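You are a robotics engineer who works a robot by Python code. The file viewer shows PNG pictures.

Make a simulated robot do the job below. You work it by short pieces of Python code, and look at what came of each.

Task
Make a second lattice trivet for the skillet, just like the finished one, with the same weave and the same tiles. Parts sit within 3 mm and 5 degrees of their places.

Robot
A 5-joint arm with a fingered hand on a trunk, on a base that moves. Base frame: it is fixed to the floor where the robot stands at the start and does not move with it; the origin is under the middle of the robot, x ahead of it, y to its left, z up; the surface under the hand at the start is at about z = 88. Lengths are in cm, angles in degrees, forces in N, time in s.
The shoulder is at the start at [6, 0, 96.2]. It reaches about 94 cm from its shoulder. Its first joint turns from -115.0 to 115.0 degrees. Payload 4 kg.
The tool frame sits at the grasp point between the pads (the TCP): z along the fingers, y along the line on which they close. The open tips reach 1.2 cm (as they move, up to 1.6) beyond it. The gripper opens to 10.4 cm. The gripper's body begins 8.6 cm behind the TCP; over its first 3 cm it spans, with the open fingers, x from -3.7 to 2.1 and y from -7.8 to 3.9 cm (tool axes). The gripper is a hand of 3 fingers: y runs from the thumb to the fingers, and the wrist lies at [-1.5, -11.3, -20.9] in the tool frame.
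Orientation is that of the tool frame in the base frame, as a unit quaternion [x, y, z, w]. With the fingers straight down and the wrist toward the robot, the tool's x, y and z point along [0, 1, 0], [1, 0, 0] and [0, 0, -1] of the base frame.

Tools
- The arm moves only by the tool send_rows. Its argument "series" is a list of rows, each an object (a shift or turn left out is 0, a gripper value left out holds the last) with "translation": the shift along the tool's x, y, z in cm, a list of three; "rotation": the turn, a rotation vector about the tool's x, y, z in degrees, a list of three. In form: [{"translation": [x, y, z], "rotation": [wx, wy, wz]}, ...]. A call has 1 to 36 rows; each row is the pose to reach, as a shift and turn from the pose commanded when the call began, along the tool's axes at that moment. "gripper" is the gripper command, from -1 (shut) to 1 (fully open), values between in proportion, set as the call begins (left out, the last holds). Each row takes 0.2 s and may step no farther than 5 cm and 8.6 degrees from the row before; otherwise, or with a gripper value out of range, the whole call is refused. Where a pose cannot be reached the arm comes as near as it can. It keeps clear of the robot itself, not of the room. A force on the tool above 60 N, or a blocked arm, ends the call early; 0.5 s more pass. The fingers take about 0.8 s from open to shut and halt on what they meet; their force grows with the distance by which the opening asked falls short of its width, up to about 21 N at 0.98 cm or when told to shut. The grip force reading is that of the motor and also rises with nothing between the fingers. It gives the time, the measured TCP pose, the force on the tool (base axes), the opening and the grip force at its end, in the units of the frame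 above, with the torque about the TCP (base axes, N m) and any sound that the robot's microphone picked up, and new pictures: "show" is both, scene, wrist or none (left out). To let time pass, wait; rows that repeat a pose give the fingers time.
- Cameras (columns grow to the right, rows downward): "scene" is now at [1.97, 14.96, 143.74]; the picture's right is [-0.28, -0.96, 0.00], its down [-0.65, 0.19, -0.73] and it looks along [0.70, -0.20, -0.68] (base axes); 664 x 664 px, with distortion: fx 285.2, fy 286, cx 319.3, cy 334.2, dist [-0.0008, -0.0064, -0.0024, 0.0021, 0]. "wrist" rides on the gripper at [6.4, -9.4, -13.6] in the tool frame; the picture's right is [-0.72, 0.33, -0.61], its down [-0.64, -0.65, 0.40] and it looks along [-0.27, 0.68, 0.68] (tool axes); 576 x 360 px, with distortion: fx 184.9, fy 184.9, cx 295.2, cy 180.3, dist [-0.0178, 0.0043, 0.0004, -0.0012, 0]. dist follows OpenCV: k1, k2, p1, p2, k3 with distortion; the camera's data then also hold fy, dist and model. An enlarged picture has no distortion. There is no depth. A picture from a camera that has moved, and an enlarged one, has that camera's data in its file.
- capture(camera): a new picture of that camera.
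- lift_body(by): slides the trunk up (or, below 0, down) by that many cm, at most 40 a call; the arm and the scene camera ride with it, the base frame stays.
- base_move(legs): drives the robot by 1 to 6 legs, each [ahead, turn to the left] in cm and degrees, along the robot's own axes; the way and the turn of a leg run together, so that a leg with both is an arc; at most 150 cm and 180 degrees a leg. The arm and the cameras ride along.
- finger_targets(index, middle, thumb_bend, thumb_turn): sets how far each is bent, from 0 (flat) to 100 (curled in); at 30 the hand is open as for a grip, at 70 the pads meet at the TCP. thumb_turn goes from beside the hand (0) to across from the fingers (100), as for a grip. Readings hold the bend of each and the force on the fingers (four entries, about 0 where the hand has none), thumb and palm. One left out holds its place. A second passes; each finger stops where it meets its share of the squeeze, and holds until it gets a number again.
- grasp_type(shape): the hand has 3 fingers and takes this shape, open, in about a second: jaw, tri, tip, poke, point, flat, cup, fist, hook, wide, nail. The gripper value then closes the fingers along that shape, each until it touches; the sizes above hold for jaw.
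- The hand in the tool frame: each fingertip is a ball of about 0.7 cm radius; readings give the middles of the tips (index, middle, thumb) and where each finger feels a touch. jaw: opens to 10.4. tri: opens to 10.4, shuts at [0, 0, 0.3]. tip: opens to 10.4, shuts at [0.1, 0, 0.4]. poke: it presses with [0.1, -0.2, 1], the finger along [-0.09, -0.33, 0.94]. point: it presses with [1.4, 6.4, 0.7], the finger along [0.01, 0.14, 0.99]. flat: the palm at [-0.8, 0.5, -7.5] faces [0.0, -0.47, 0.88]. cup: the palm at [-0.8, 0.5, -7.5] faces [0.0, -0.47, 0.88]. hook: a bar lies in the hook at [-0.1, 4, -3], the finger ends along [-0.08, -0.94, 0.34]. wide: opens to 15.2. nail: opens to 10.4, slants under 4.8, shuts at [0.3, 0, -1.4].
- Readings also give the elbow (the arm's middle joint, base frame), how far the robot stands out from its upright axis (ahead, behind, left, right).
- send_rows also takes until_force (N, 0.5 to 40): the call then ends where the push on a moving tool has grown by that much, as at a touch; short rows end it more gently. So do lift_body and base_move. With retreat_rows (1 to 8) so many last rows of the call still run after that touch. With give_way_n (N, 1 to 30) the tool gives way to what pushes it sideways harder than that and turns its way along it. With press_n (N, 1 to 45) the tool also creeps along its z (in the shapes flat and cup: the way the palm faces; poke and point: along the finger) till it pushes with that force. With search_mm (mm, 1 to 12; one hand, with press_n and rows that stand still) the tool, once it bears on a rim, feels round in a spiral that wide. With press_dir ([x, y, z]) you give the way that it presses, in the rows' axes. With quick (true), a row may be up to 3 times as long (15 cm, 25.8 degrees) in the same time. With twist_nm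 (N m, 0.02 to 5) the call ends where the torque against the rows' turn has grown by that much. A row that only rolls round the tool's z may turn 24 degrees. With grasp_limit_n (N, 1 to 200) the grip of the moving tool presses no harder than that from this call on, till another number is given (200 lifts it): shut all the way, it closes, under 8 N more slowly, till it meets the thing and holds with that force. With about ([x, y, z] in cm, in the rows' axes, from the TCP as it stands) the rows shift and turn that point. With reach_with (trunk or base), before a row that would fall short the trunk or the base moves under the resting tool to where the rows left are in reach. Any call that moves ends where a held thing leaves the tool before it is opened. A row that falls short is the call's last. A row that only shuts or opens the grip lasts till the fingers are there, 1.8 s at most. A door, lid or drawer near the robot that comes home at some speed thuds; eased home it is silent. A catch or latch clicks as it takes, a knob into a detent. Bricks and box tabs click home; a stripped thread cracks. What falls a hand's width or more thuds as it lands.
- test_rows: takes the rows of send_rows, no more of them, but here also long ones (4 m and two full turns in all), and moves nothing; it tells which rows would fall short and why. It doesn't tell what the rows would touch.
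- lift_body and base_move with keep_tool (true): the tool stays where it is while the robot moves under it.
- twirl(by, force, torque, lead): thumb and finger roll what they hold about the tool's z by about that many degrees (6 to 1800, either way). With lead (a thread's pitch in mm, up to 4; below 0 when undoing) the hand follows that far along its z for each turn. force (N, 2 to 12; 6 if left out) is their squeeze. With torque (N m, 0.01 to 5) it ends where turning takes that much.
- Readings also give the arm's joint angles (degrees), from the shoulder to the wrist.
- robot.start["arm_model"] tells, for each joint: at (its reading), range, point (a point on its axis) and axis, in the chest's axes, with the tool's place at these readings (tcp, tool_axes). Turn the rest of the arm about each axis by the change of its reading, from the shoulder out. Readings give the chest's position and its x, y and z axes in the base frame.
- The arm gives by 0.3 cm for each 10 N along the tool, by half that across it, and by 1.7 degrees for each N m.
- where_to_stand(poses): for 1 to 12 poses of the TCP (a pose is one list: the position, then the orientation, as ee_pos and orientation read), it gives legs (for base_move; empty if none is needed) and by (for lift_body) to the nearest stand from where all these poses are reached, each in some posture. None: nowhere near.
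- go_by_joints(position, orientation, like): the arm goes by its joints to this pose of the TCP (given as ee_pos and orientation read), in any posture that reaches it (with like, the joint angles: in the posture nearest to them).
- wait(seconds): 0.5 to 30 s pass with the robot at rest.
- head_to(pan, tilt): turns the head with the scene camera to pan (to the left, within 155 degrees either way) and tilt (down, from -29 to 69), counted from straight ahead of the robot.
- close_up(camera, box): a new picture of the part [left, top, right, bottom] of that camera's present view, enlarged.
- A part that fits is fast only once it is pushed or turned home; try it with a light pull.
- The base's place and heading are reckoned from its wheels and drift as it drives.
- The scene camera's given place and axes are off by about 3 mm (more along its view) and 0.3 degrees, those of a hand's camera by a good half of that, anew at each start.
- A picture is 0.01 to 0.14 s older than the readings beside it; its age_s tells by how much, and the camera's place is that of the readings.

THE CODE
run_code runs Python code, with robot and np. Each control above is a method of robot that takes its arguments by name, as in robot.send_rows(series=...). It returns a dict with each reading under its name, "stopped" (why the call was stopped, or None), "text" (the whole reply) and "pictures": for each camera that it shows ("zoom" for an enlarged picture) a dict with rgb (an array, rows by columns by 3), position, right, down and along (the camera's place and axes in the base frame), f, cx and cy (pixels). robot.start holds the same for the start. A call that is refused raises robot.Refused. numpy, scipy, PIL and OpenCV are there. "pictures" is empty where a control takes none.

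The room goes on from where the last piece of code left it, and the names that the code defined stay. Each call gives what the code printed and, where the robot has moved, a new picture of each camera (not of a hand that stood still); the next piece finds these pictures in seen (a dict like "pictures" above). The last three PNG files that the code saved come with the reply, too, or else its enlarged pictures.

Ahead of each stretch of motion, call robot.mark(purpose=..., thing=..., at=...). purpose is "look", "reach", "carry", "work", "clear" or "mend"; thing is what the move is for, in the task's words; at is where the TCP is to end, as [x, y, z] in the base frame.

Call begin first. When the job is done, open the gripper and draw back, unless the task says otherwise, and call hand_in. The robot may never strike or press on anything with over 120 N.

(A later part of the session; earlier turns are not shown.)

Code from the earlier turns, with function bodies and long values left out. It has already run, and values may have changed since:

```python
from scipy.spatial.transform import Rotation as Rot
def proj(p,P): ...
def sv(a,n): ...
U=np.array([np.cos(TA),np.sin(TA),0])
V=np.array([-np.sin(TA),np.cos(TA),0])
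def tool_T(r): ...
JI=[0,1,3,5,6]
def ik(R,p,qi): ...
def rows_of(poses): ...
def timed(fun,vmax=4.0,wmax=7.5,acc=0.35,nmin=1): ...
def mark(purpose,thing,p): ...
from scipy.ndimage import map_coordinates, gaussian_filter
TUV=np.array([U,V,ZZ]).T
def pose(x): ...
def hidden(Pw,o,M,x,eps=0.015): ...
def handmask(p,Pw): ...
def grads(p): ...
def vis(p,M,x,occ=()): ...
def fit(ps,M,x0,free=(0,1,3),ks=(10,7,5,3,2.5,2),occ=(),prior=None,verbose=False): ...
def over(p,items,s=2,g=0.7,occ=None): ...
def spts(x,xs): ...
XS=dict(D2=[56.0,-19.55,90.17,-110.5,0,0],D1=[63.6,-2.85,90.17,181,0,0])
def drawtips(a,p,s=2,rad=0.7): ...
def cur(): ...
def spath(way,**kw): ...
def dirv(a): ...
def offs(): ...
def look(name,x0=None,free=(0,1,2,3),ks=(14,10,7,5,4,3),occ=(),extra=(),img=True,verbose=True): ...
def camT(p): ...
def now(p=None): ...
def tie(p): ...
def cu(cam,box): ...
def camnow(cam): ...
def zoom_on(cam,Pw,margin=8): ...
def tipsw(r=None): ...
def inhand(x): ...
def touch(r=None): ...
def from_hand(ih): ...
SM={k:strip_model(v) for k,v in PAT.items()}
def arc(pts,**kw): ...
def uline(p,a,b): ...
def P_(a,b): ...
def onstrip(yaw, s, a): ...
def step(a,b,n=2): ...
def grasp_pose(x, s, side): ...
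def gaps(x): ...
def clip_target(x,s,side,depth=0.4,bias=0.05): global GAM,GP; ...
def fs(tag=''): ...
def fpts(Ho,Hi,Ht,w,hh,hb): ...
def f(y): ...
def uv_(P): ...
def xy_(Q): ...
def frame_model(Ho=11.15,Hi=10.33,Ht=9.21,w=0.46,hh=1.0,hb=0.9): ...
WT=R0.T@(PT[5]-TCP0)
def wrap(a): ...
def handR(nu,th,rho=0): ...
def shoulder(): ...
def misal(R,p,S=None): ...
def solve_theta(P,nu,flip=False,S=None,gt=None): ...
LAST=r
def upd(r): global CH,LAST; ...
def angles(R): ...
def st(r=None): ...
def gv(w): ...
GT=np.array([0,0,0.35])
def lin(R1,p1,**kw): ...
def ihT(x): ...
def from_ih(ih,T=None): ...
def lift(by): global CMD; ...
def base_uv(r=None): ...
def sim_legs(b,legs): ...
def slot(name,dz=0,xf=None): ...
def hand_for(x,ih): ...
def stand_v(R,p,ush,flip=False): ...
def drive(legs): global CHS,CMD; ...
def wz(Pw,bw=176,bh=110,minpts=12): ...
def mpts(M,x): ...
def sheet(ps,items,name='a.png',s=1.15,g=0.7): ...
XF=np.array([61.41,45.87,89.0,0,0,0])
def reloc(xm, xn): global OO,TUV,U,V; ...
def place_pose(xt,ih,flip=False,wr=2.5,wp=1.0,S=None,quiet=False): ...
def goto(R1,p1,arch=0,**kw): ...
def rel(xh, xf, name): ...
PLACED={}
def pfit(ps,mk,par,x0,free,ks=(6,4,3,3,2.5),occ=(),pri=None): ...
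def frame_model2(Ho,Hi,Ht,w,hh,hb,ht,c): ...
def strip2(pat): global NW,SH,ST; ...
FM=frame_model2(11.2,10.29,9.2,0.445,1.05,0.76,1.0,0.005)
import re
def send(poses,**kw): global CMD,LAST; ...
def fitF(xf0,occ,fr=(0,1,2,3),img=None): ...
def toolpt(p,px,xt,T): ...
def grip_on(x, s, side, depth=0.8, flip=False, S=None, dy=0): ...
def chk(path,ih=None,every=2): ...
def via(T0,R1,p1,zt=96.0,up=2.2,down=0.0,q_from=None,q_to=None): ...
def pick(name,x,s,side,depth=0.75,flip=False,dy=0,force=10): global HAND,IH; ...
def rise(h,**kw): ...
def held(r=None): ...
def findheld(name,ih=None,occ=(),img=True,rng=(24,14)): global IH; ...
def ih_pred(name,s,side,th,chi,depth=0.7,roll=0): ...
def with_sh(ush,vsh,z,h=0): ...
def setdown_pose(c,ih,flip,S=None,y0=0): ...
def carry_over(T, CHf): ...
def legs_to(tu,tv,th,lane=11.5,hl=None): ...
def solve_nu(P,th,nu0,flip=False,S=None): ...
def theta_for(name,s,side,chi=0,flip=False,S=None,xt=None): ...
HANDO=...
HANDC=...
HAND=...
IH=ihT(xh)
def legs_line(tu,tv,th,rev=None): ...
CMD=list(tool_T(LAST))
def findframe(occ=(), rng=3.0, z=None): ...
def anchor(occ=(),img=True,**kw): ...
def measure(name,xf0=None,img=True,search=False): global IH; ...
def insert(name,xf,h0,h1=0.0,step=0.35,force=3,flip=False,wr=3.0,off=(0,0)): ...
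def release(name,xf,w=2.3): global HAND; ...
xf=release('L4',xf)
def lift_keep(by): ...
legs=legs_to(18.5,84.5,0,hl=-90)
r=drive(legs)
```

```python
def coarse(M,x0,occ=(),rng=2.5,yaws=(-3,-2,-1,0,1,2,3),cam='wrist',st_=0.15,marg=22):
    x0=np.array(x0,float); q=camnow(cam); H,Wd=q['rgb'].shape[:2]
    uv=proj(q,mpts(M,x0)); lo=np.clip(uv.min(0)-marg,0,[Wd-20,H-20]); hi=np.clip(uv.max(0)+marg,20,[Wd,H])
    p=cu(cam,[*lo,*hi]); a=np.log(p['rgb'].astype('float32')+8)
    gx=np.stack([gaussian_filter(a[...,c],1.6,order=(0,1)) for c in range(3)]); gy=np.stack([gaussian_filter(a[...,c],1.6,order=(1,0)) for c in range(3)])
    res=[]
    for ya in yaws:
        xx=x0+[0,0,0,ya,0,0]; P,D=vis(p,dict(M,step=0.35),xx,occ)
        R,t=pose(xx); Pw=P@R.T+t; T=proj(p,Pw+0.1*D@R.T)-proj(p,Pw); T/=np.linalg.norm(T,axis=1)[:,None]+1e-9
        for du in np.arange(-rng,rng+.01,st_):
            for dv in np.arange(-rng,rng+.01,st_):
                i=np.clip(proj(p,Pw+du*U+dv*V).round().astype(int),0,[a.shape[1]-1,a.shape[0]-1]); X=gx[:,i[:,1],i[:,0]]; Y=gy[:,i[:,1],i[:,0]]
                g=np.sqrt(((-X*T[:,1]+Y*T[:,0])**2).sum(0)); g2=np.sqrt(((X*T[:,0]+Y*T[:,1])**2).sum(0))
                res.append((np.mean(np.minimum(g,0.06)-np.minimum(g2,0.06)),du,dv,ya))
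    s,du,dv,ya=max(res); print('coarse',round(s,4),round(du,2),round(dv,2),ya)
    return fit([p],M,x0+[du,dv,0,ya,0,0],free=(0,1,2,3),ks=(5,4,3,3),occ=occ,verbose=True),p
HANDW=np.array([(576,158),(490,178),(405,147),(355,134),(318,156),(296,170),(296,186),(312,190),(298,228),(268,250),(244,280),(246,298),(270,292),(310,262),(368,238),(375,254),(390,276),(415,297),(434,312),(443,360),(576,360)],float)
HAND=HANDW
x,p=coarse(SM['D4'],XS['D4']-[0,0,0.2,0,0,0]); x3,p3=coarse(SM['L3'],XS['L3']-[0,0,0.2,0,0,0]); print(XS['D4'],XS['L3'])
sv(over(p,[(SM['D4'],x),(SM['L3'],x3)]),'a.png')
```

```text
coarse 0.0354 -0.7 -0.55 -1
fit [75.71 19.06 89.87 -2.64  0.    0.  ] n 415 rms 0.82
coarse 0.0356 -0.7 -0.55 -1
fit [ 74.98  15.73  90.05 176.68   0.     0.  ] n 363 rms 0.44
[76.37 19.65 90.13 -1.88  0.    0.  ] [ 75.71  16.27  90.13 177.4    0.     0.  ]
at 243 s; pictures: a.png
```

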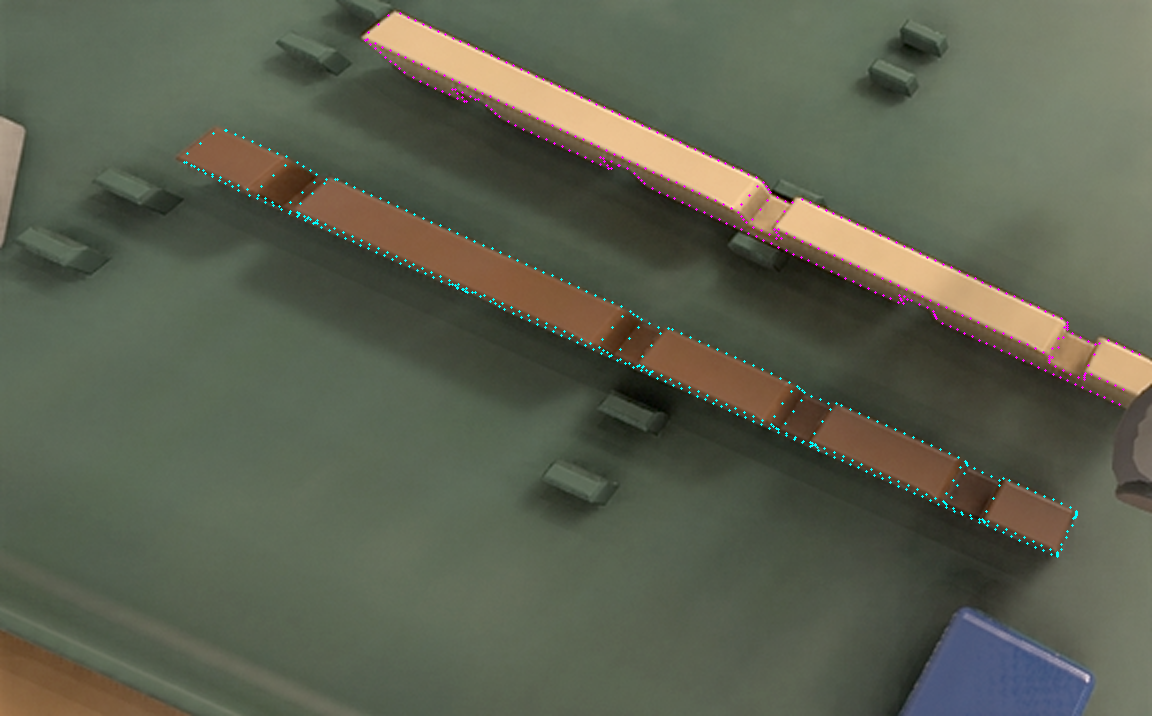

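```python
reloc(x,XS['D4']); print('base',base_uv(),uv_(shoulder()))
xD=XS['D4'].copy(); xD[2]=89.95
th,Rg,pg=grip_on(xD,2,-1,0.6,dy=0.1); print(th,ik(Rg,pg,LAST['joint angles']))
path=timed(via(CMD,Rg,pg+[0,0,2.6],zt=98,up=0,down=1.0),vmax=4,wmax=8); chk(path,every=3)
q,e=ik(Rg,pg,LAST['joint angles'])
if e<0.02:
    r=send(path,gripper=gv(2.0)); st(); HAND=HANDO
    x,pa,pb=look('D4',xD,free=(0,1,2,3),ks=(24,16,10,6,4,3))
    x3,p3=coarse(SM['L3'],XS['L3']+[0,0,x[2]-90.13,0,0,0],occ=[(SM['D4'],x)],rng=0.6,yaws=(-1,0,1))
```

```text
base [18.97 83.94  1.16] [ 24.97  84.07 117.58]
-37.43600378665196 (array([54.14, 77.57,  0.  , 44.94,  0.  ,  6.85, 51.83]), np.float64(0.0008232774205370746))
0 [65.1 13.2 98.3] [-94. -24.   4.] low 97.1(0) [64. 69. 41. 30. 40.] e0.00 
3 [73.5 16.7 98. ] [-93. -32.   1.] low 96.9(0) [58. 69. 46. 19. 47.] e0.00 
6 [78.2 19.7 92.9] [-92. -37.  -0.] low 91.8(0) [54. 73. 48.  8. 52.] e0.00 
7 [78.2 19.7 92.2] [-92. -37.  -0.] low 91.2(0) [54. 74. 47.  8. 52.] e0.00 
rows 8 worst ik 0.00
t 245.1 pinch [78.05 19.88 92.14] [-91.96 -37.6   -0.18] cmd [78.37 19.68 91.95] [-91.88 -37.43  -0.  ] F [-0.36  0.52 -0.4 ] q [54.1 73.5 48.3  7.4 51.9] chest z 117.57
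   w 1.96 gf 0.1 bend [63.0, 93.0, 62.0, 100.0] ff [0.1, 0.0, 0.1, 0.0, 0.1, 0.1] tips [[-0.04, 1.57, 0.42], [-0.95, -0.44, -4.77], [0.0, -1.83, 0.27]] touch None 
fit [76.48 19.61 90.06 -1.8   0.    0.  ] n 193 rms 0.83
coarse 0.0398 0.15 -0.15 1
fit [ 75.89  16.19  90.01 177.61   0.     0.  ] n 100 rms 0.34
at 245 s; pictures: scene, wrist, a.png, b.png
```

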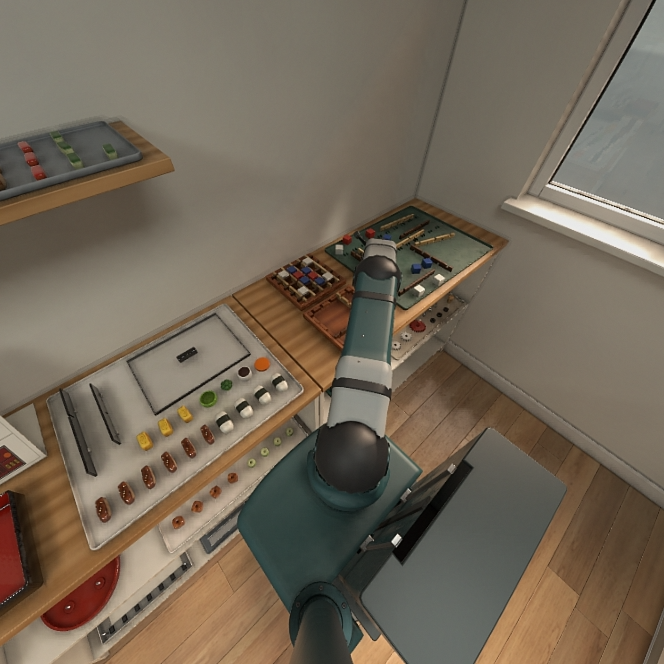

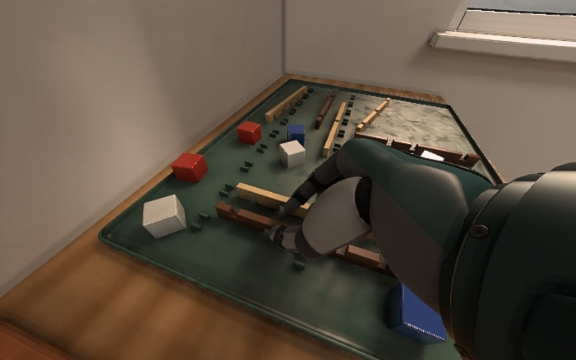

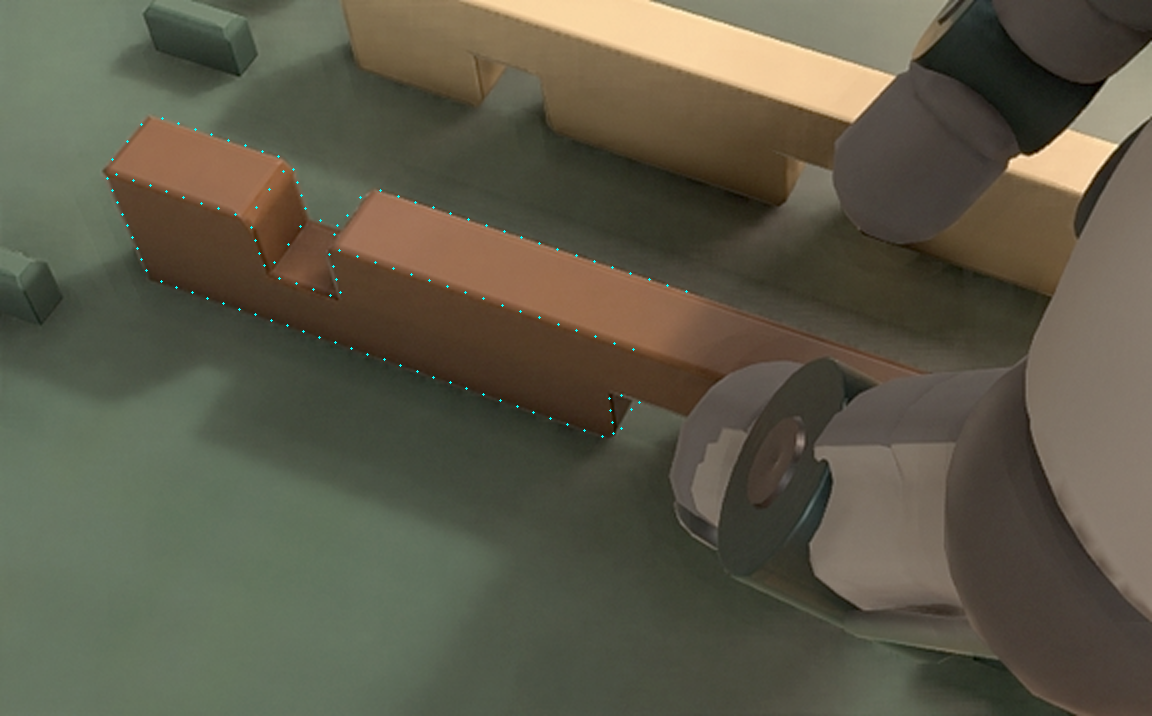

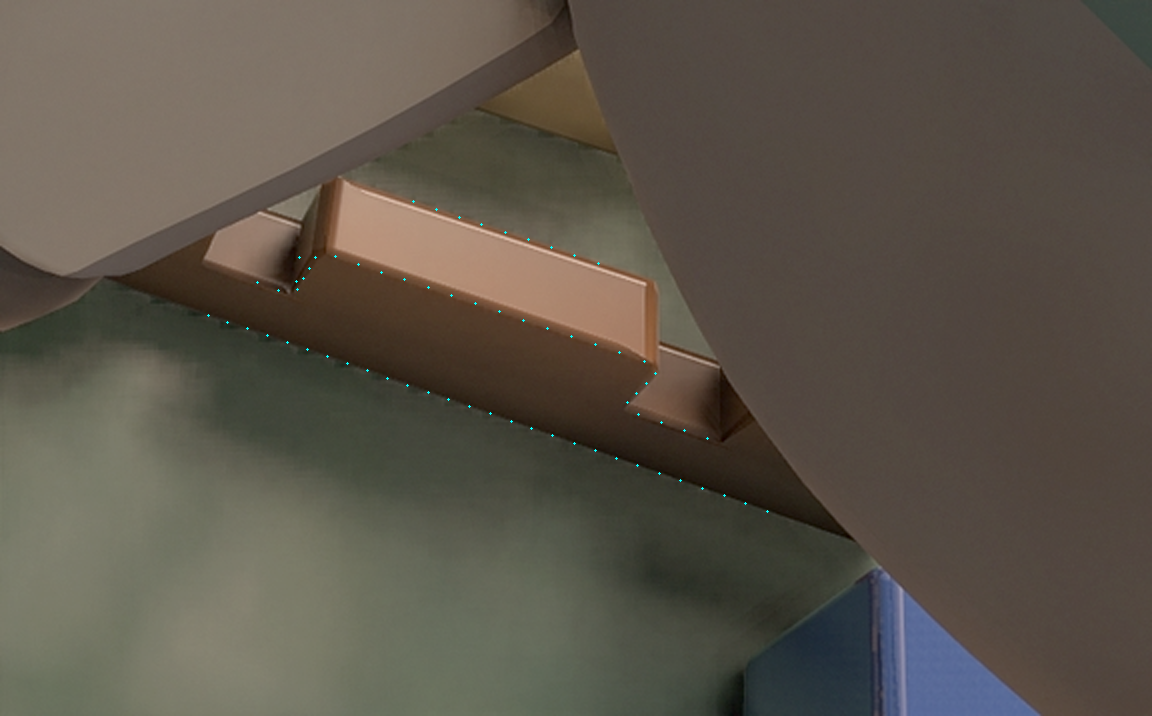

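```python
def pick(name,x,s,side,depth=0.75,flip=False,dy=0,force=10):
    global IH,HAND
    th,R,p=grip_on(x,s,side,depth,flip,dy=dy); print('theta %.1f'%th)
    r=send(lin(R,p,vmax=1.0,acc=0.7),until_force=3)
    if r['stopped'] or max(r['finger forces'])>1.5: st(); return False
    IH=ihT(x)
    r=send([CMD],gripper=-1,grasp_limit_n=force); st(); HAND=HANDC
    return held()
XS['D4']=x.copy()
ok=pick('D4',x,2,-1,0.62,dy=-0.05); print(ok)
if ok:
    mark('carry','dark strip',xy_([55,64,89.5]))
    r=rise(7); st(); xh=findheld('D4')
```

```text
theta -37.3
STOPPED stopped in row 4: the force on the tool changed by as much as was asked; the commanded pos
t 247.2 pinch [78.17 19.61 89.62] [-92.02 -37.43  -0.06] cmd [78.47 19.51 89.64] [-91.81 -37.31  -0.  ] F [0.75 1.04 0.7 ] q [54.2 77.3 44.7  7.2 51.8] chest z 117.57
   w 1.83 gf 0.0 bend [62.0, 93.0, 63.0, 100.0] ff [2.0, 0.0, 0.0, 0.0, 0.0, 0.0] tips [[0.0, 1.68, 0.4], [-0.85, -0.44, -4.68], [0.0, -1.83, 0.27]] touch [[-0.28, 2.95, -0.91], None, None] 
False
at 247 s; pictures: scene, wrist
```

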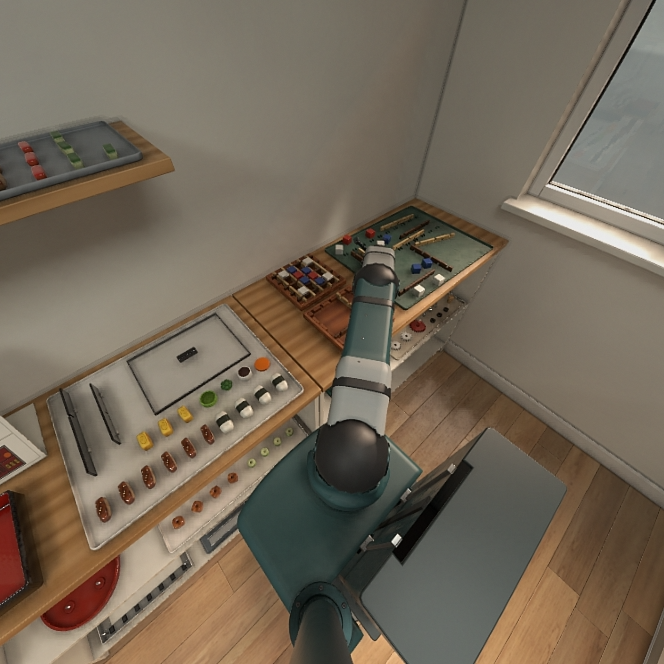

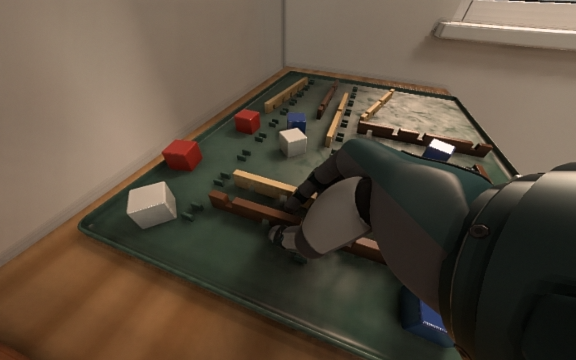

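```python
OFF=np.array([-0.32,0.2,0.19]); OFF=TUV@OFF
def send(poses,**kw):
    global LAST,CMD,OFF
    while len(poses):
        part,poses=poses[:36],poses[36:]
        r=robot.send_rows(series=rows_of(part),**kw); upd(r)
        if r['stopped']:
            print('STOPPED',r['stopped'][:90]); m=re.search(r'row (\d+)',r['stopped'])
            if m and "row's line" in r['stopped']:
                k=int(m.group(1))-1; A=CMD if k==0 else part[k-1]; Bk=part[k]; d=Bk[1]-A[1]; s=np.clip((tool_T(r)[1]-OFF-A[1])@d/max(d@d,1e-9),-1,1)
                CMD=[A[0]@Rot.from_rotvec(max(s,0)*Rot.from_matrix(A[0].T@Bk[0]).as_rotvec()).as_matrix(),A[1]+s*d]
            else: CMD=list(tool_T(r)); OFF=np.zeros(3)
            break
        CMD=list(part[-1])
        if np.linalg.norm(r['ft_force'])<2: OFF=tool_T(r)[1]-CMD[1]
    return r
x,pa,pb=look('D4',XS['D4'],free=(0,1,2,3),ks=(24,16,10,6,4,3))
print('depth',x[2]-(CMD[1]+CMD[0]@GT)[2])
x3,p3=coarse(SM['L3'],XS['L3']+[0,0,x[2]-90.13,0,0,0],occ=[(SM['D4'],x)],rng=0.6,yaws=(-1,0,1))
```

```text
fit [76.45 19.72 90.12 -1.64  0.    0.  ] n 157 rms 0.88
depth 0.4740437349036313
coarse 0.0422 0.15 -0.15 0
fit [ 75.92  16.16  90.02 177.53   0.     0.  ] n 108 rms 0.34
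at 247 s; pictures: a.png, b.png
```

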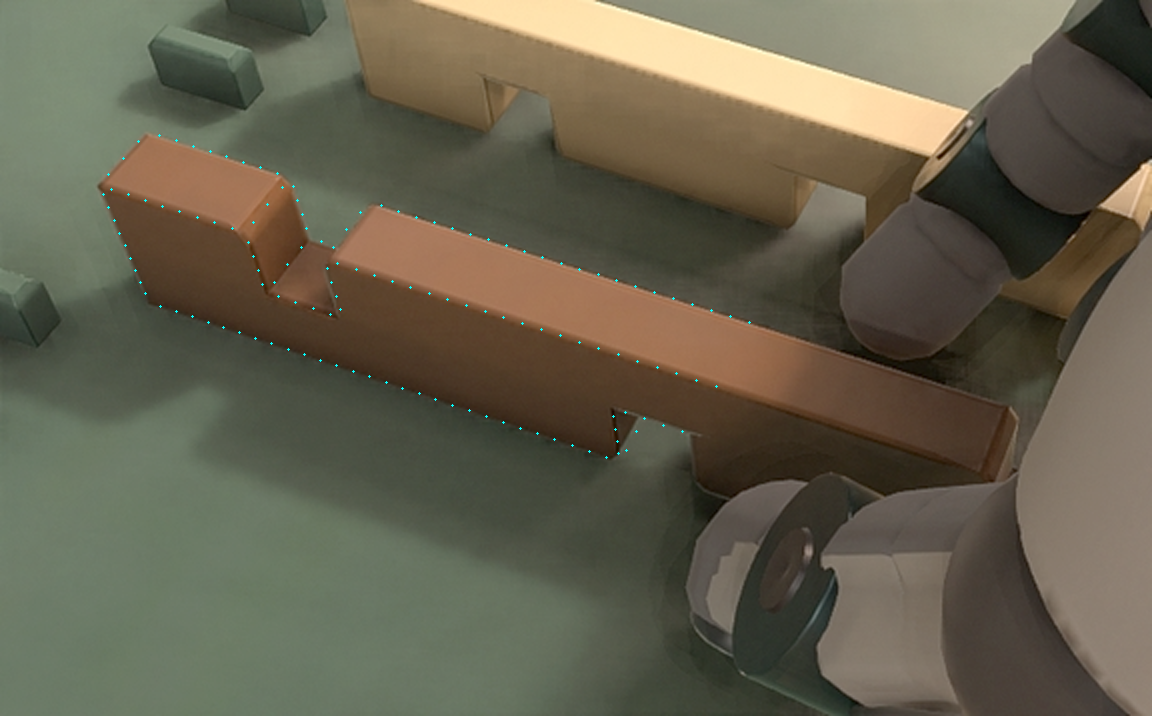

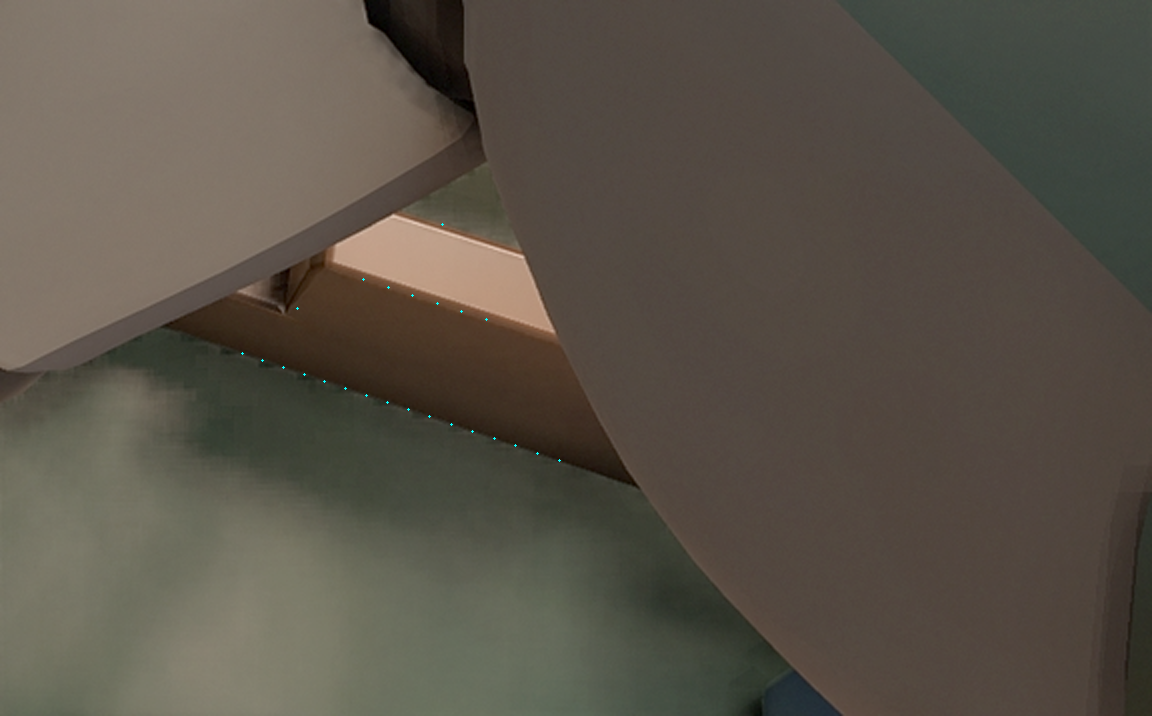

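```python
r=send([(CMD[0],CMD[1]+0.2*V+[0,0,-0.2])]); IH=ihT(x)
r=send([CMD],gripper=-1,grasp_limit_n=10); st(); HAND=HANDC
if held():
    mark('carry','dark strip',xy_([55,64,89.5]))
    r=rise(7); st(); xh=findheld('D4')
```

```text
t 249.6 pinch [78.22 19.73 89.58] [-92.03 -37.57  -0.04] cmd [78.47 19.71 89.44] [-91.81 -37.31  -0.  ] F [ 0.05 -0.04 -0.07] q [54.1 77.2 45.3  6.8 51.9] chest z 117.57
   w 0.2 gf 10.8 bend [68.0, 99.0, 68.0, 100.0] ff [9.7, 0.0, 0.0, 0.0, 9.7, 0.0] tips [[0.11, 0.75, 0.36], [-0.92, -0.45, -5.48], [-0.02, -0.98, 0.32]] touch [[0.13, 0.28, 0.41], None, [-0.03, -0.46, 0.32]] 
t 251.2 pinch [78.23 19.68 96.53] [-91.88 -37.36   0.37] cmd [78.47 19.71 96.44] [-91.81 -37.31  -0.  ] F [-0.15 -0.56  0.3 ] q [54.1 69.  49.3 11.3 51.9] chest z 117.57
   w 0.22 gf 10.2 bend [68.0, 100.0, 68.0, 100.0] ff [9.7, 0.0, 0.0, 0.0, 9.7, 0.0] tips [[0.11, 0.75, 0.36], [-0.92, -0.34, -5.77], [-0.02, -0.98, 0.32]] touch [[0.14, 0.26, 0.46], None, [-0.01, -0.48, 0.31]] 
search 0.029 6.0 -0.5 0
fit [76.5  19.71 97.12  2.68  0.04  2.08] n 180 rms 1.02
at 251 s; pictures: scene, wrist, a.png, b.png
```

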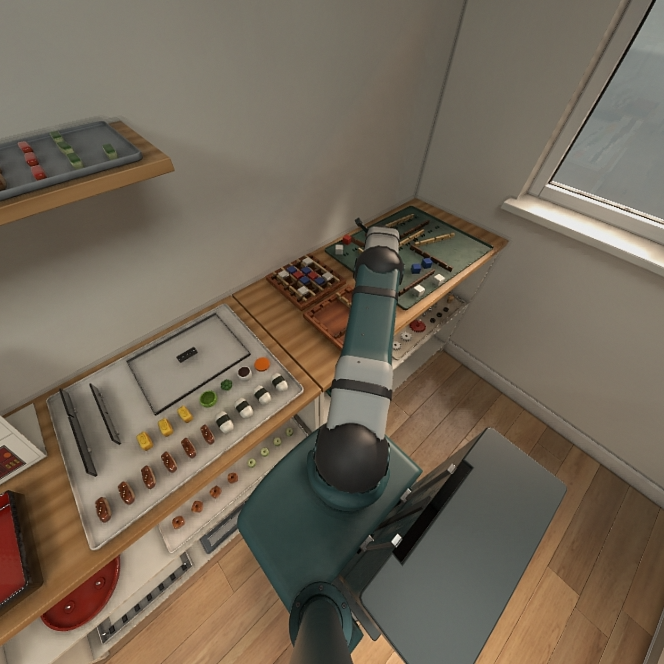

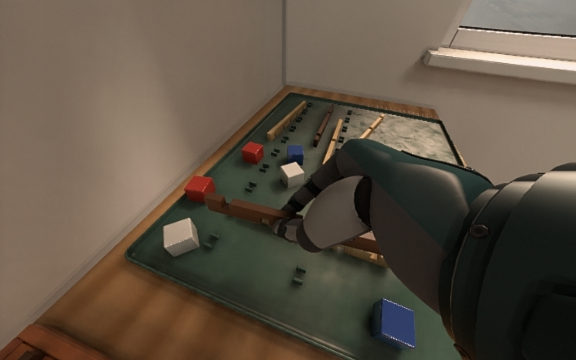

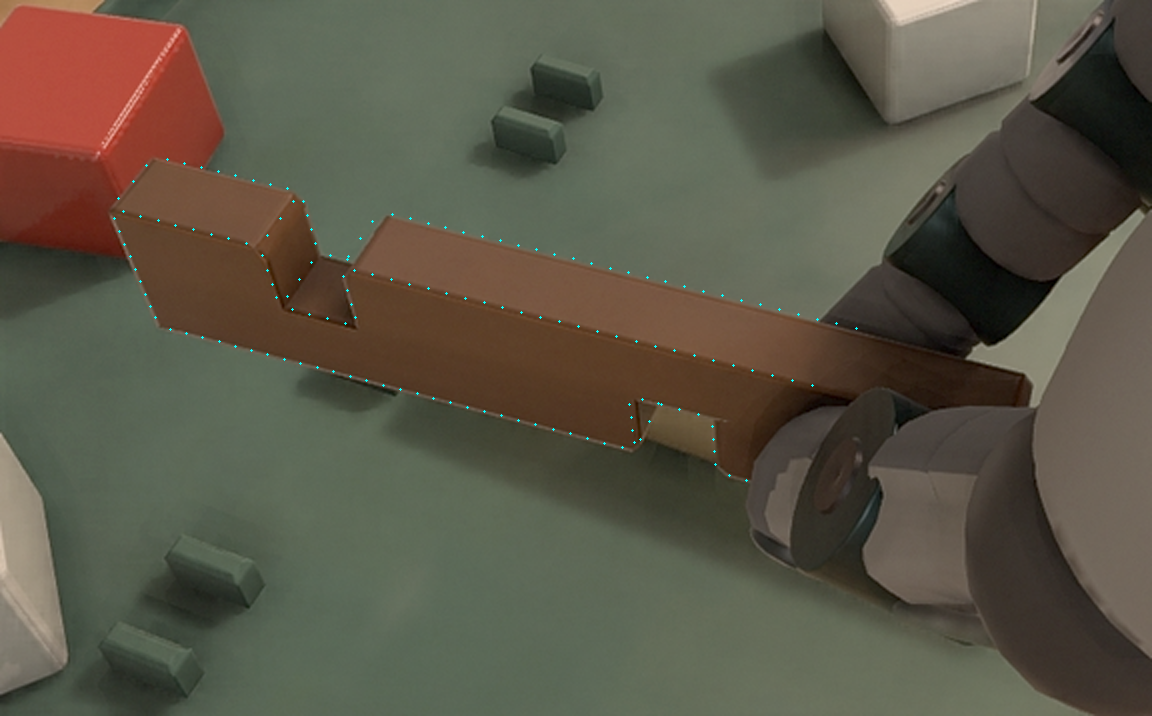

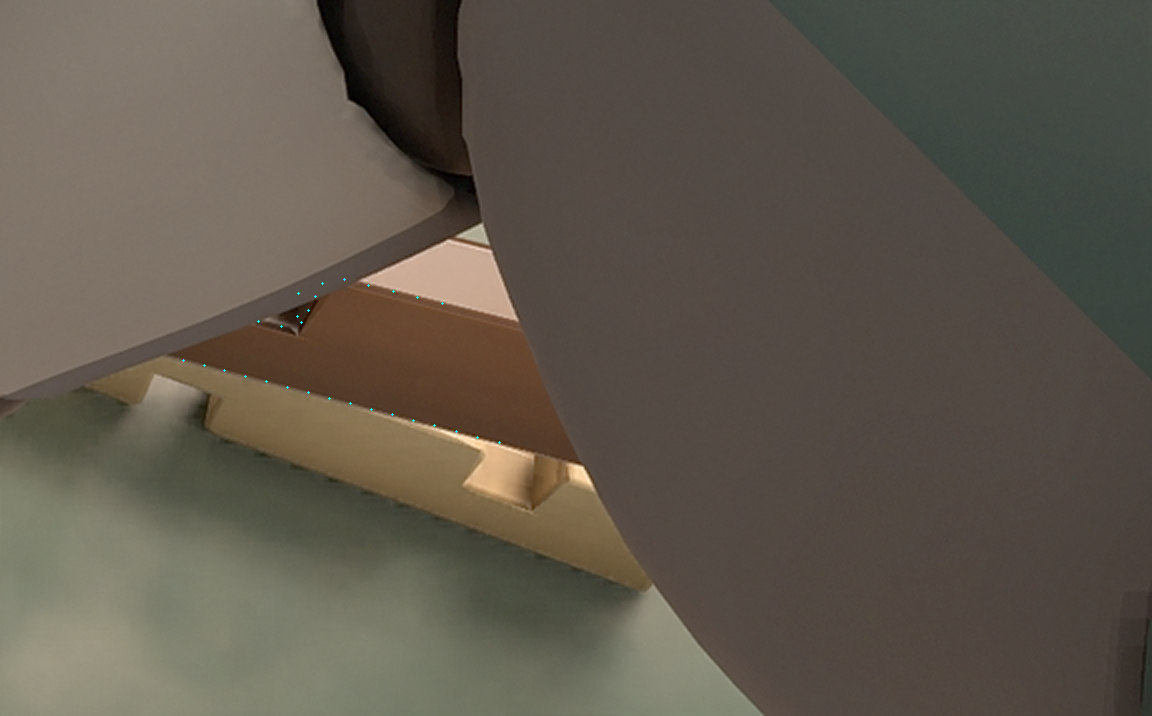

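```python
for c in[(56,64),(60,64),(64,64),(66,64)]:
    xs,(R,p)=setdown_pose([c[0],c[1],89.95],IH,True,y0=205); q,e=ik(R,p,[30,70,0,60,0,100,-128])
    out=[]
    for s_ in(-2,2):
        th,R2,p2=grip_on(xs,s_,+1,0.5); q2,e2=ik(R2,p2,[30,40,0,130,0,-40,40]); out.append((s_,round(th,1),q2[JI].round(0).tolist(),round(e2,2)))
    print(c,'yaw %.1f'%xs[3],q[JI].round(0),round(e,2),out)
```

```text
(56, 64) yaw 207.2 [  30.   59.   87.   86. -130.] 0.0 [(-2, -23.0, [36.0, 33.0, 147.0, -40.0, 35.0], np.float64(1.56)), (2, -17.9, [42.0, 31.0, 147.0, -34.0, 28.0], np.float64(2.44))]
(60, 64) yaw 210.0 [  28.   63.   78.   92. -130.] 0.0 [(-2, -23.5, [33.0, 34.0, 145.0, -41.0, 36.0], np.float64(0.0)), (2, -18.8, [38.0, 32.0, 147.0, -39.0, 29.0], np.float64(0.0))]
(64, 64) yaw 212.3 [  25.   68.   67.   98. -130.] 0.0 [(-2, -23.9, [31.0, 35.0, 139.0, -37.0, 36.0], np.float64(0.0)), (2, -19.5, [35.0, 33.0, 141.0, -35.0, 30.0], np.float64(0.0))]
(66, 64) yaw 213.4 [  24.   71.   60.  102. -130.] 0.0 [(-2, -24.1, [29.0, 36.0, 136.0, -35.0, 37.0], np.float64(0.0)), (2, -19.8, [34.0, 34.0, 138.0, -33.0, 31.0], np.float64(0.0))]
at 251 s; pictures: none, as the robot has not moved
```

```python
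xs,(R,p)=setdown_pose([62,64.5,89.95],IH,True,y0=205); qs,e=ik(R,p,[30,70,0,60,0,100,-128]); print(xs,qs,e)
path=timed(via(CMD,R,p+[0,0,3.2],zt=103,up=0,down=3.5,q_to=qs),vmax=4.2,wmax=8.3); chk(path,IH)
```

```text
[ 62.    64.5   89.95 211.83   0.     0.  ] [  25.86   64.73    0.     73.31    0.     94.27 -129.73] 0.0021578568992118713
0 [78.3 19.8 97.4] [-92. -37.   0.] low 96.3(0) [54. 68. 50. 11. 52.] e0.00 ends [[66.3, 19.3, 95.8], [86.7, 20.3, 95.8]]
2 [ 78.3  22.3 100.8] [-85. -30.   0.] low 99.7(0) [53. 63. 52. 19. 44.] e0.00 ends [[66.4, 20.5, 100.8], [86.4, 23.8, 98.1]]
4 [ 78.   26.5 102.3] [-74. -19.   2.] low 101.1(0) [51. 59. 53. 29. 31.] e0.00 ends [[66.9, 22.3, 104.6], [84.9, 29.5, 98.2]]
6 [ 77.1  30.5 102.9] [-62.  -9.   7.] low 101.5(0) [49. 56. 54. 38. 18.] e0.00 ends [[67.7, 24.1, 107.0], [82.4, 34.9, 97.7]]
8 [ 75.9  34.5 103. ] [-50.  -2.  13.] low 101.4(0) [47. 54. 55. 46.  5.] e0.00 ends [[69.0, 26.1, 108.2], [79.1, 40.0, 97.2]]
10 [ 74.4  38.2 103. ] [-38.   2.  20.] low 101.2(0) [45. 53. 57. 53. -7.] e0.00 ends [[70.4, 28.3, 108.7], [75.3, 44.4, 97.1]]
12 [ 72.7  41.7 103. ] [-24.   4.  27.] low 101.0(0) [ 43.  52.  58.  60. -20.] e0.00 ends [[72.0, 31.0, 108.5], [71.4, 48.0, 97.4]]
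14 [ 71.   44.8 103. ] [-9.  2. 34.] low 100.8(0) [ 41.  51.  61.  66. -32.] e0.00 ends [[73.6, 34.1, 107.8], [67.5, 50.9, 98.0]]
16 [ 69.3  47.7 103. ] [ 9. -4. 40.] low 100.7(0) [ 39.  50.  63.  71. -45.] e0.00 ends [[74.9, 37.7, 106.5], [63.9, 53.1, 98.9]]
18 [ 67.6  50.4 103. ] [ 29. -13.  42.] low 100.6(0) [ 37.  49.  65.  77. -57.] e0.00 ends [[75.9, 41.8, 105.0], [60.8, 54.5, 99.9]]
20 [ 66.1  52.9 103. ] [ 50. -23.  41.] low 100.7(0) [ 35.  49.  67.  82. -70.] e0.00 ends [[76.3, 46.4, 103.5], [58.3, 55.5, 100.8]]
22 [ 64.8  55.2 103. ] [ 70. -32.  36.] low 100.8(0) [ 33.  49.  70.  87. -82.] e0.00 ends [[76.2, 51.4, 102.2], [56.3, 56.1, 101.5]]
24 [ 63.5  57.5 103. ] [ 86. -37.  28.] low 101.0(0) [ 31.  49.  72.  92. -95.] e0.00 ends [[75.4, 56.5, 101.2], [55.0, 56.7, 102.0]]
26 [ 62.3  59.7 102.7] [ 99. -40.  18.] low 101.1(0) [  29.   49.   74.   97. -108.] e0.00 ends [[74.0, 61.7, 100.5], [54.1, 57.3, 101.8]]
28 [ 61.2  62.  101.1] [110. -39.   6.] low 99.9(0) [  27.   51.   76.  100. -121.] e0.00 ends [[72.2, 66.6, 99.0], [53.6, 58.2, 99.9]]
30 [60.5 63.6 95.5] [117. -38.  -2.] low 94.4(1) [  26.   57.   76.   98. -130.] e0.00 ends [[70.7, 69.9, 93.9], [53.3, 59.1, 93.9]]
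32 [60.5 63.6 92.8] [117. -38.  -2.] low 91.6(1) [  26.   61.   75.   96. -130.] e0.00 ends [[70.7, 69.9, 91.1], [53.3, 59.1, 91.2]]
rows 33 worst ik 0.00
at 251 s; pictures: none, as the robot has not moved
```

```python
mark('carry','dark strip',p)
r=send(path); st()
xh=findheld('D4',img=False)
xf,pf_=coarse(FM,XF*[1,1,0,1,1,1]+[0,0,88.9,0,0,0],occ=[(SM[n],slot(n)) for n in PLACED]+[(SM['D4'],xh)],rng=1.5,yaws=(-1,0,1))
sv(over(pf_,[(FM,xf),(SM['D4'],xh)]),'a.png')
```

```text
t 258.2 pinch [60.05 63.53 92.66] [117.26 -37.28  -2.44] cmd [60.28 63.56 92.48] [117.34 -37.52  -2.06] F [-0.29 -0.08  0.1 ] q [  26.    60.4   75.5   96.6 -130. ] chest z 117.57
   w 0.19 gf 9.6 bend [68.0, 100.0, 68.0, 100.0] ff [10.1, 0.1, 0.0, 0.0, 9.9, 0.1] tips [[0.11, 0.75, 0.36], [-0.92, -0.34, -5.77], [-0.02, -0.98, 0.32]] touch [[0.11, 0.38, 0.4], None, [0.18, -0.51, 0.35]] 
search 0.0364 -2.0 -0.5 0
fit [  62.04   64.47   93.08 -148.97   -1.41   -0.08] n 188 rms 0.64
coarse 0.029 -0.3 -0.0 0
fit [61.31 45.77 88.88  0.02  0.    0.  ] n 519 rms 0.62
at 258 s; pictures: scene, wrist, a.png
```

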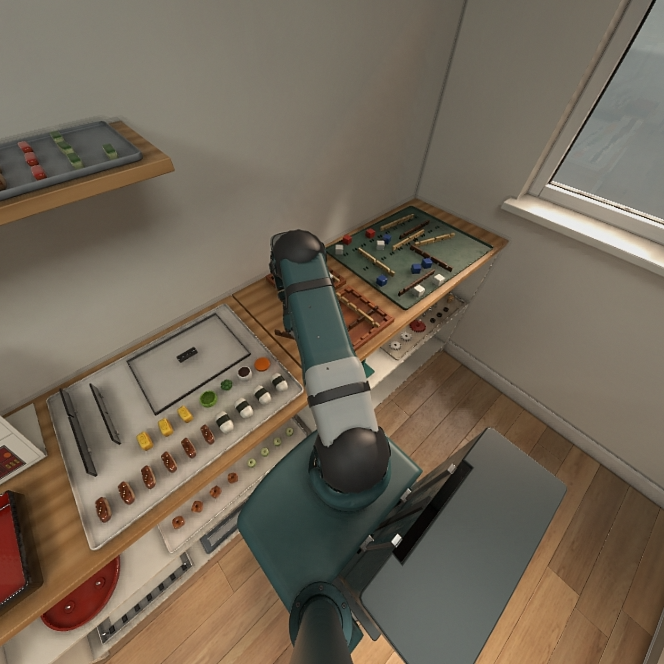

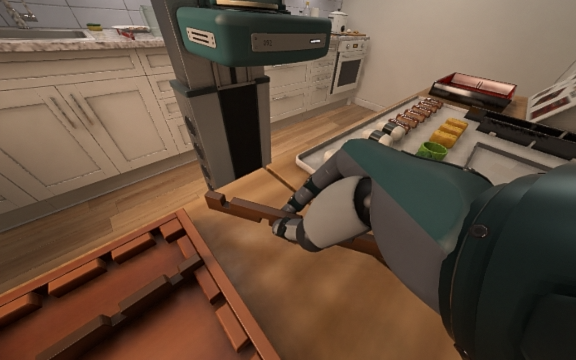

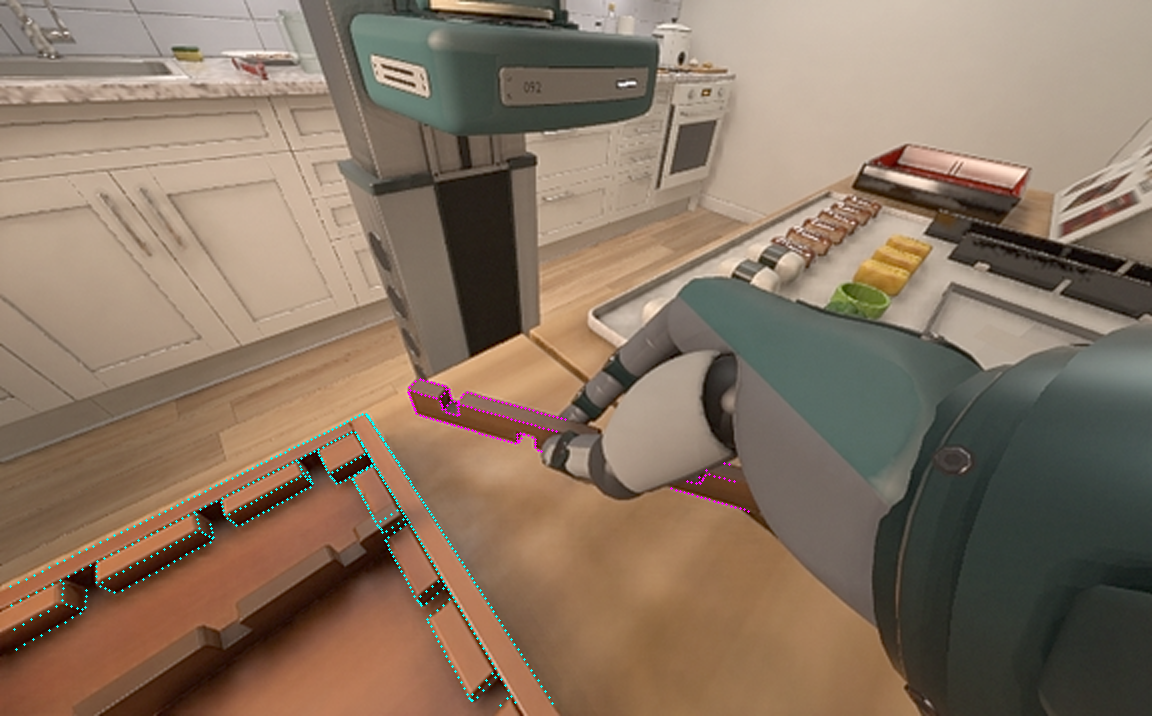

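```python
reloc(xf,XF); XF[2]=xf[2]
xs,(R,p)=setdown_pose([62,64.5,XF[2]+0.98],IH,True,y0=205)
rows=lin(R,p+[0,0,0.6],vmax=1.2,acc=0.6)+[(R,p+[0,0,dz]) for dz in(0.25,0.05,-0.1)]
r=send(rows,until_force=2.5); st()
mark('clear','dark strip',CMD[1]+[0,0,5])
r=send([CMD,CMD],gripper=gv(2.5)); st(); HAND=HANDO
x,pa,pb=look('D4',xs,free=(0,1,2,3,5),ks=(20,14,10,6,4,3))
XL=x*[1,1,1,1,0,0]
th,Rg,pg=grip_on(XL,-2,+1,0.48); print(th)
path=timed(via(CMD,Rg,pg+[0,0,5],zt=96.0,up=2.8,q_to=[30,40,0,130,0,-40,40]),vmax=4.2,wmax=8.3); chk(path,every=4)
```

```text
t 260.4 pinch [60.2  63.6  89.44] [117.92 -36.34  -2.2 ] cmd [60.26 63.58 89.1 ] [118.04 -36.12  -2.08] F [ 0.23  0.27 -0.4 ] q [  26.2   63.7   74.6   93.4 -131. ] chest z 117.57
   w 0.19 gf 10.1 bend [68.0, 100.0, 68.0, 100.0] ff [10.0, 0.1, 0.0, 0.0, 10.0, 0.0] tips [[0.11, 0.75, 0.36], [-0.92, -0.34, -5.77], [-0.02, -0.98, 0.32]] touch [[0.08, 0.33, 0.43], None, [0.12, -0.55, 0.36]] 
t 261.8 pinch [60.18 63.61 89.44] [117.92 -36.34  -2.2 ] cmd [60.26 63.58 89.1 ] [118.04 -36.12  -2.08] F [ 0.13  0.17 -0.09] q [  26.2   63.7   74.6   93.3 -131. ] chest z 117.57
   w 2.62 gf 0.1 bend [60.0, 94.0, 60.0, 100.0] ff [0.1, 0.0, 0.0, 0.0, 0.0, 0.0] tips [[-0.06, 2.05, 0.39], [-0.79, -0.38, -4.88], [0.05, -2.06, 0.32]] touch None 
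fit [ 62.05  64.48  89.58 212.08   0.    -0.37] n 153 rms 0.61
-23.254096996778422
0 [60.4 63.7 90.1] [118. -36.  -2.] low 89.0(1) [  26.   63.   75.   93. -131.] e0.00 
4 [60.  63.2 95.8] [104. -39.  15.] low 94.3(0) [  27.   50.   85.   85. -112.] e0.00 
8 [59.5 63.3 96. ] [ 77. -31.  35.] low 93.8(0) [ 28.  42.  96.  67. -84.] e0.00 
12 [59.7 63.8 96. ] [ 37. -11.  42.] low 93.6(0) [ 28.  34. 107.  49. -57.] e0.00 
16 [60.7 64.6 96. ] [-0.  3. 32.] low 93.9(0) [ 29.  26. 118.  30. -30.] e0.00 
20 [62.2 65.1 96. ] [-27.   1.  16.] low 94.3(0) [ 30.  21. 129.   9.  -2.] e0.00 
24 [63.5 65.4 95.6] [-50. -15.   3.] low 94.3(0) [ 31.  20. 140. -17.  25.] e0.00 
27 [63.6 65.5 94.4] [-58. -23.  -0.] low 93.3(0) [ 31.  24. 144. -31.  36.] e0.00 
rows 28 worst ik 0.00
at 262 s; pictures: scene, wrist, a.png, b.png
```

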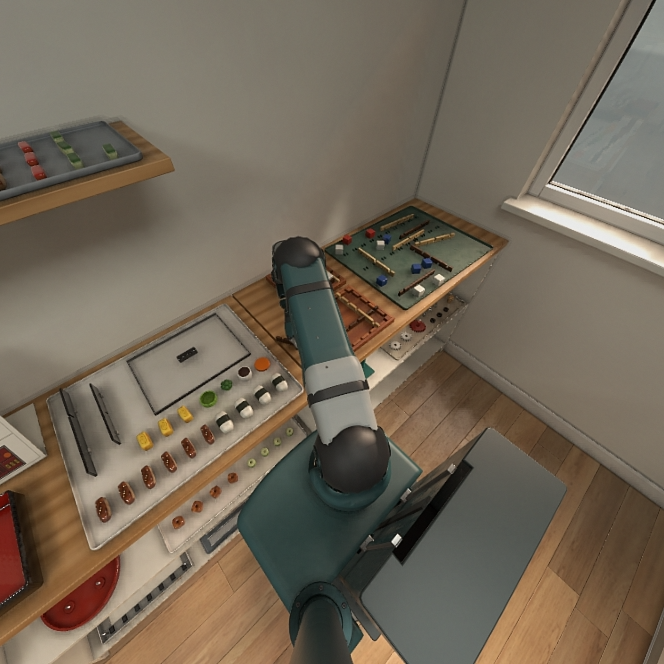

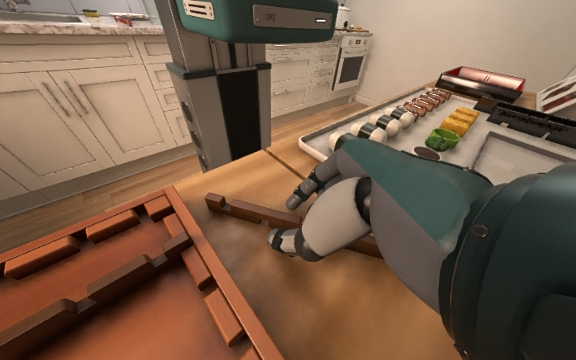

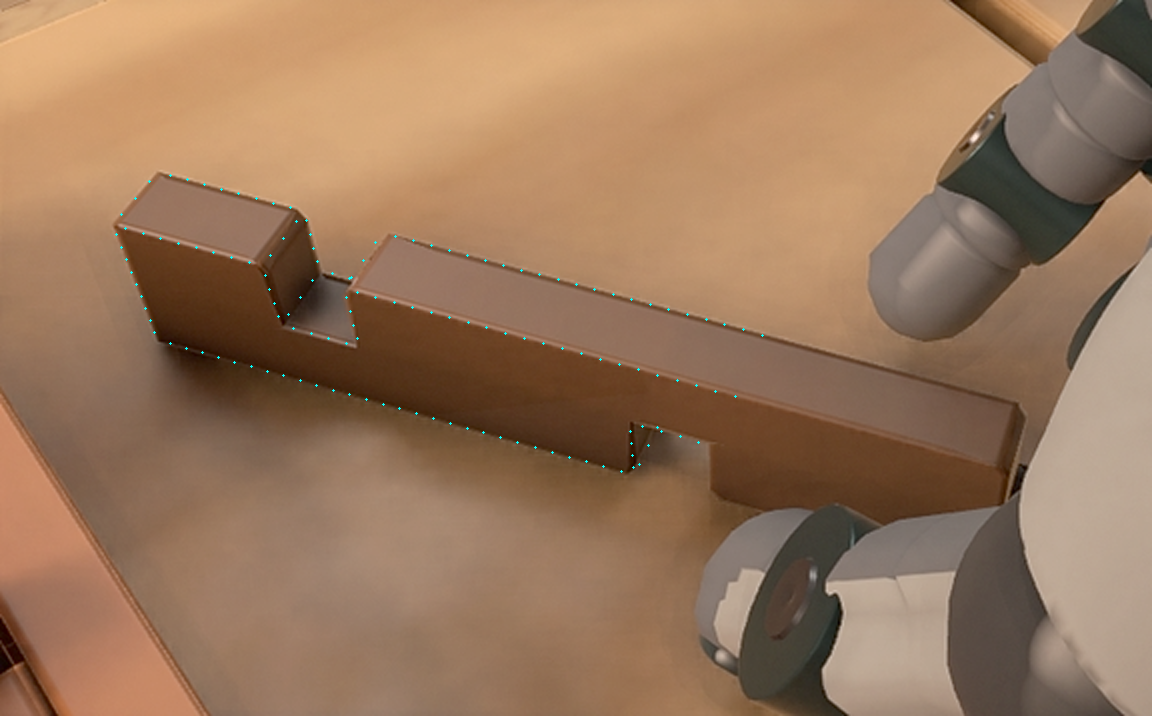

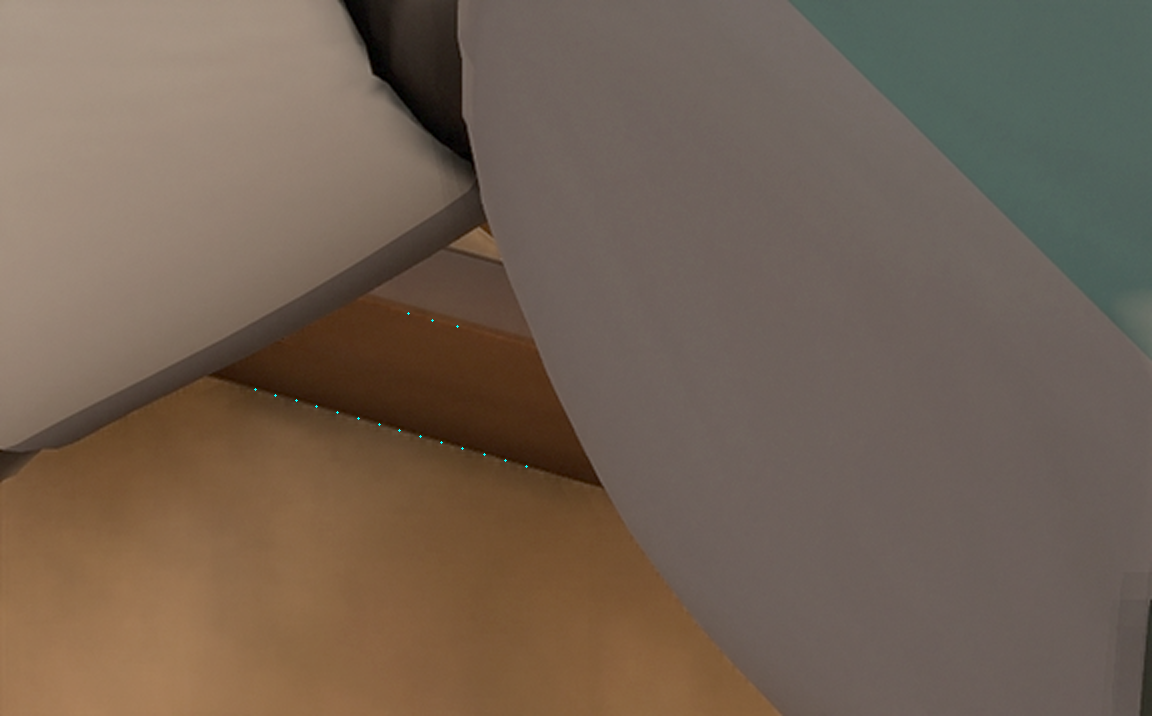

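```python
mark('reach','dark strip',pg)
r=send(path)
r=robot.grasp_type(shape='jaw'); upd(r)
r=send(lin(Rg,pg+[0,0,2.6],vmax=0.8,acc=0.5,nmin=4),gripper=gv(2.4)); st()
x,pa,pb=look('D4',XL,free=(0,1,2,3),ks=(30,20,12,7,4,3))
```

```text
t 270.5 pinch [63.57 65.57 91.79] [-58.1  -23.18  -0.03] cmd [63.74 65.54 91.7 ] [-57.92 -23.25  -0.  ] F [0.39 0.11 0.5 ] q [ 31.5  29.  143.3 -35.1  35.5] chest z 117.57
   w 2.49 gf 0.0 bend [61.0, 60.0, 61.0, 100.0] ff [0.1, 0.0, 0.0, 0.0, 0.1, 0.0] tips [[0.57, 2.01, 0.36], [-1.11, 2.01, 0.43], [-0.07, -2.16, 0.34]] touch None 
fit [ 62.04  64.58  89.71 211.89   0.    -0.  ] n 267 rms 1.13
at 271 s; pictures: scene, wrist, a.png, b.png
```

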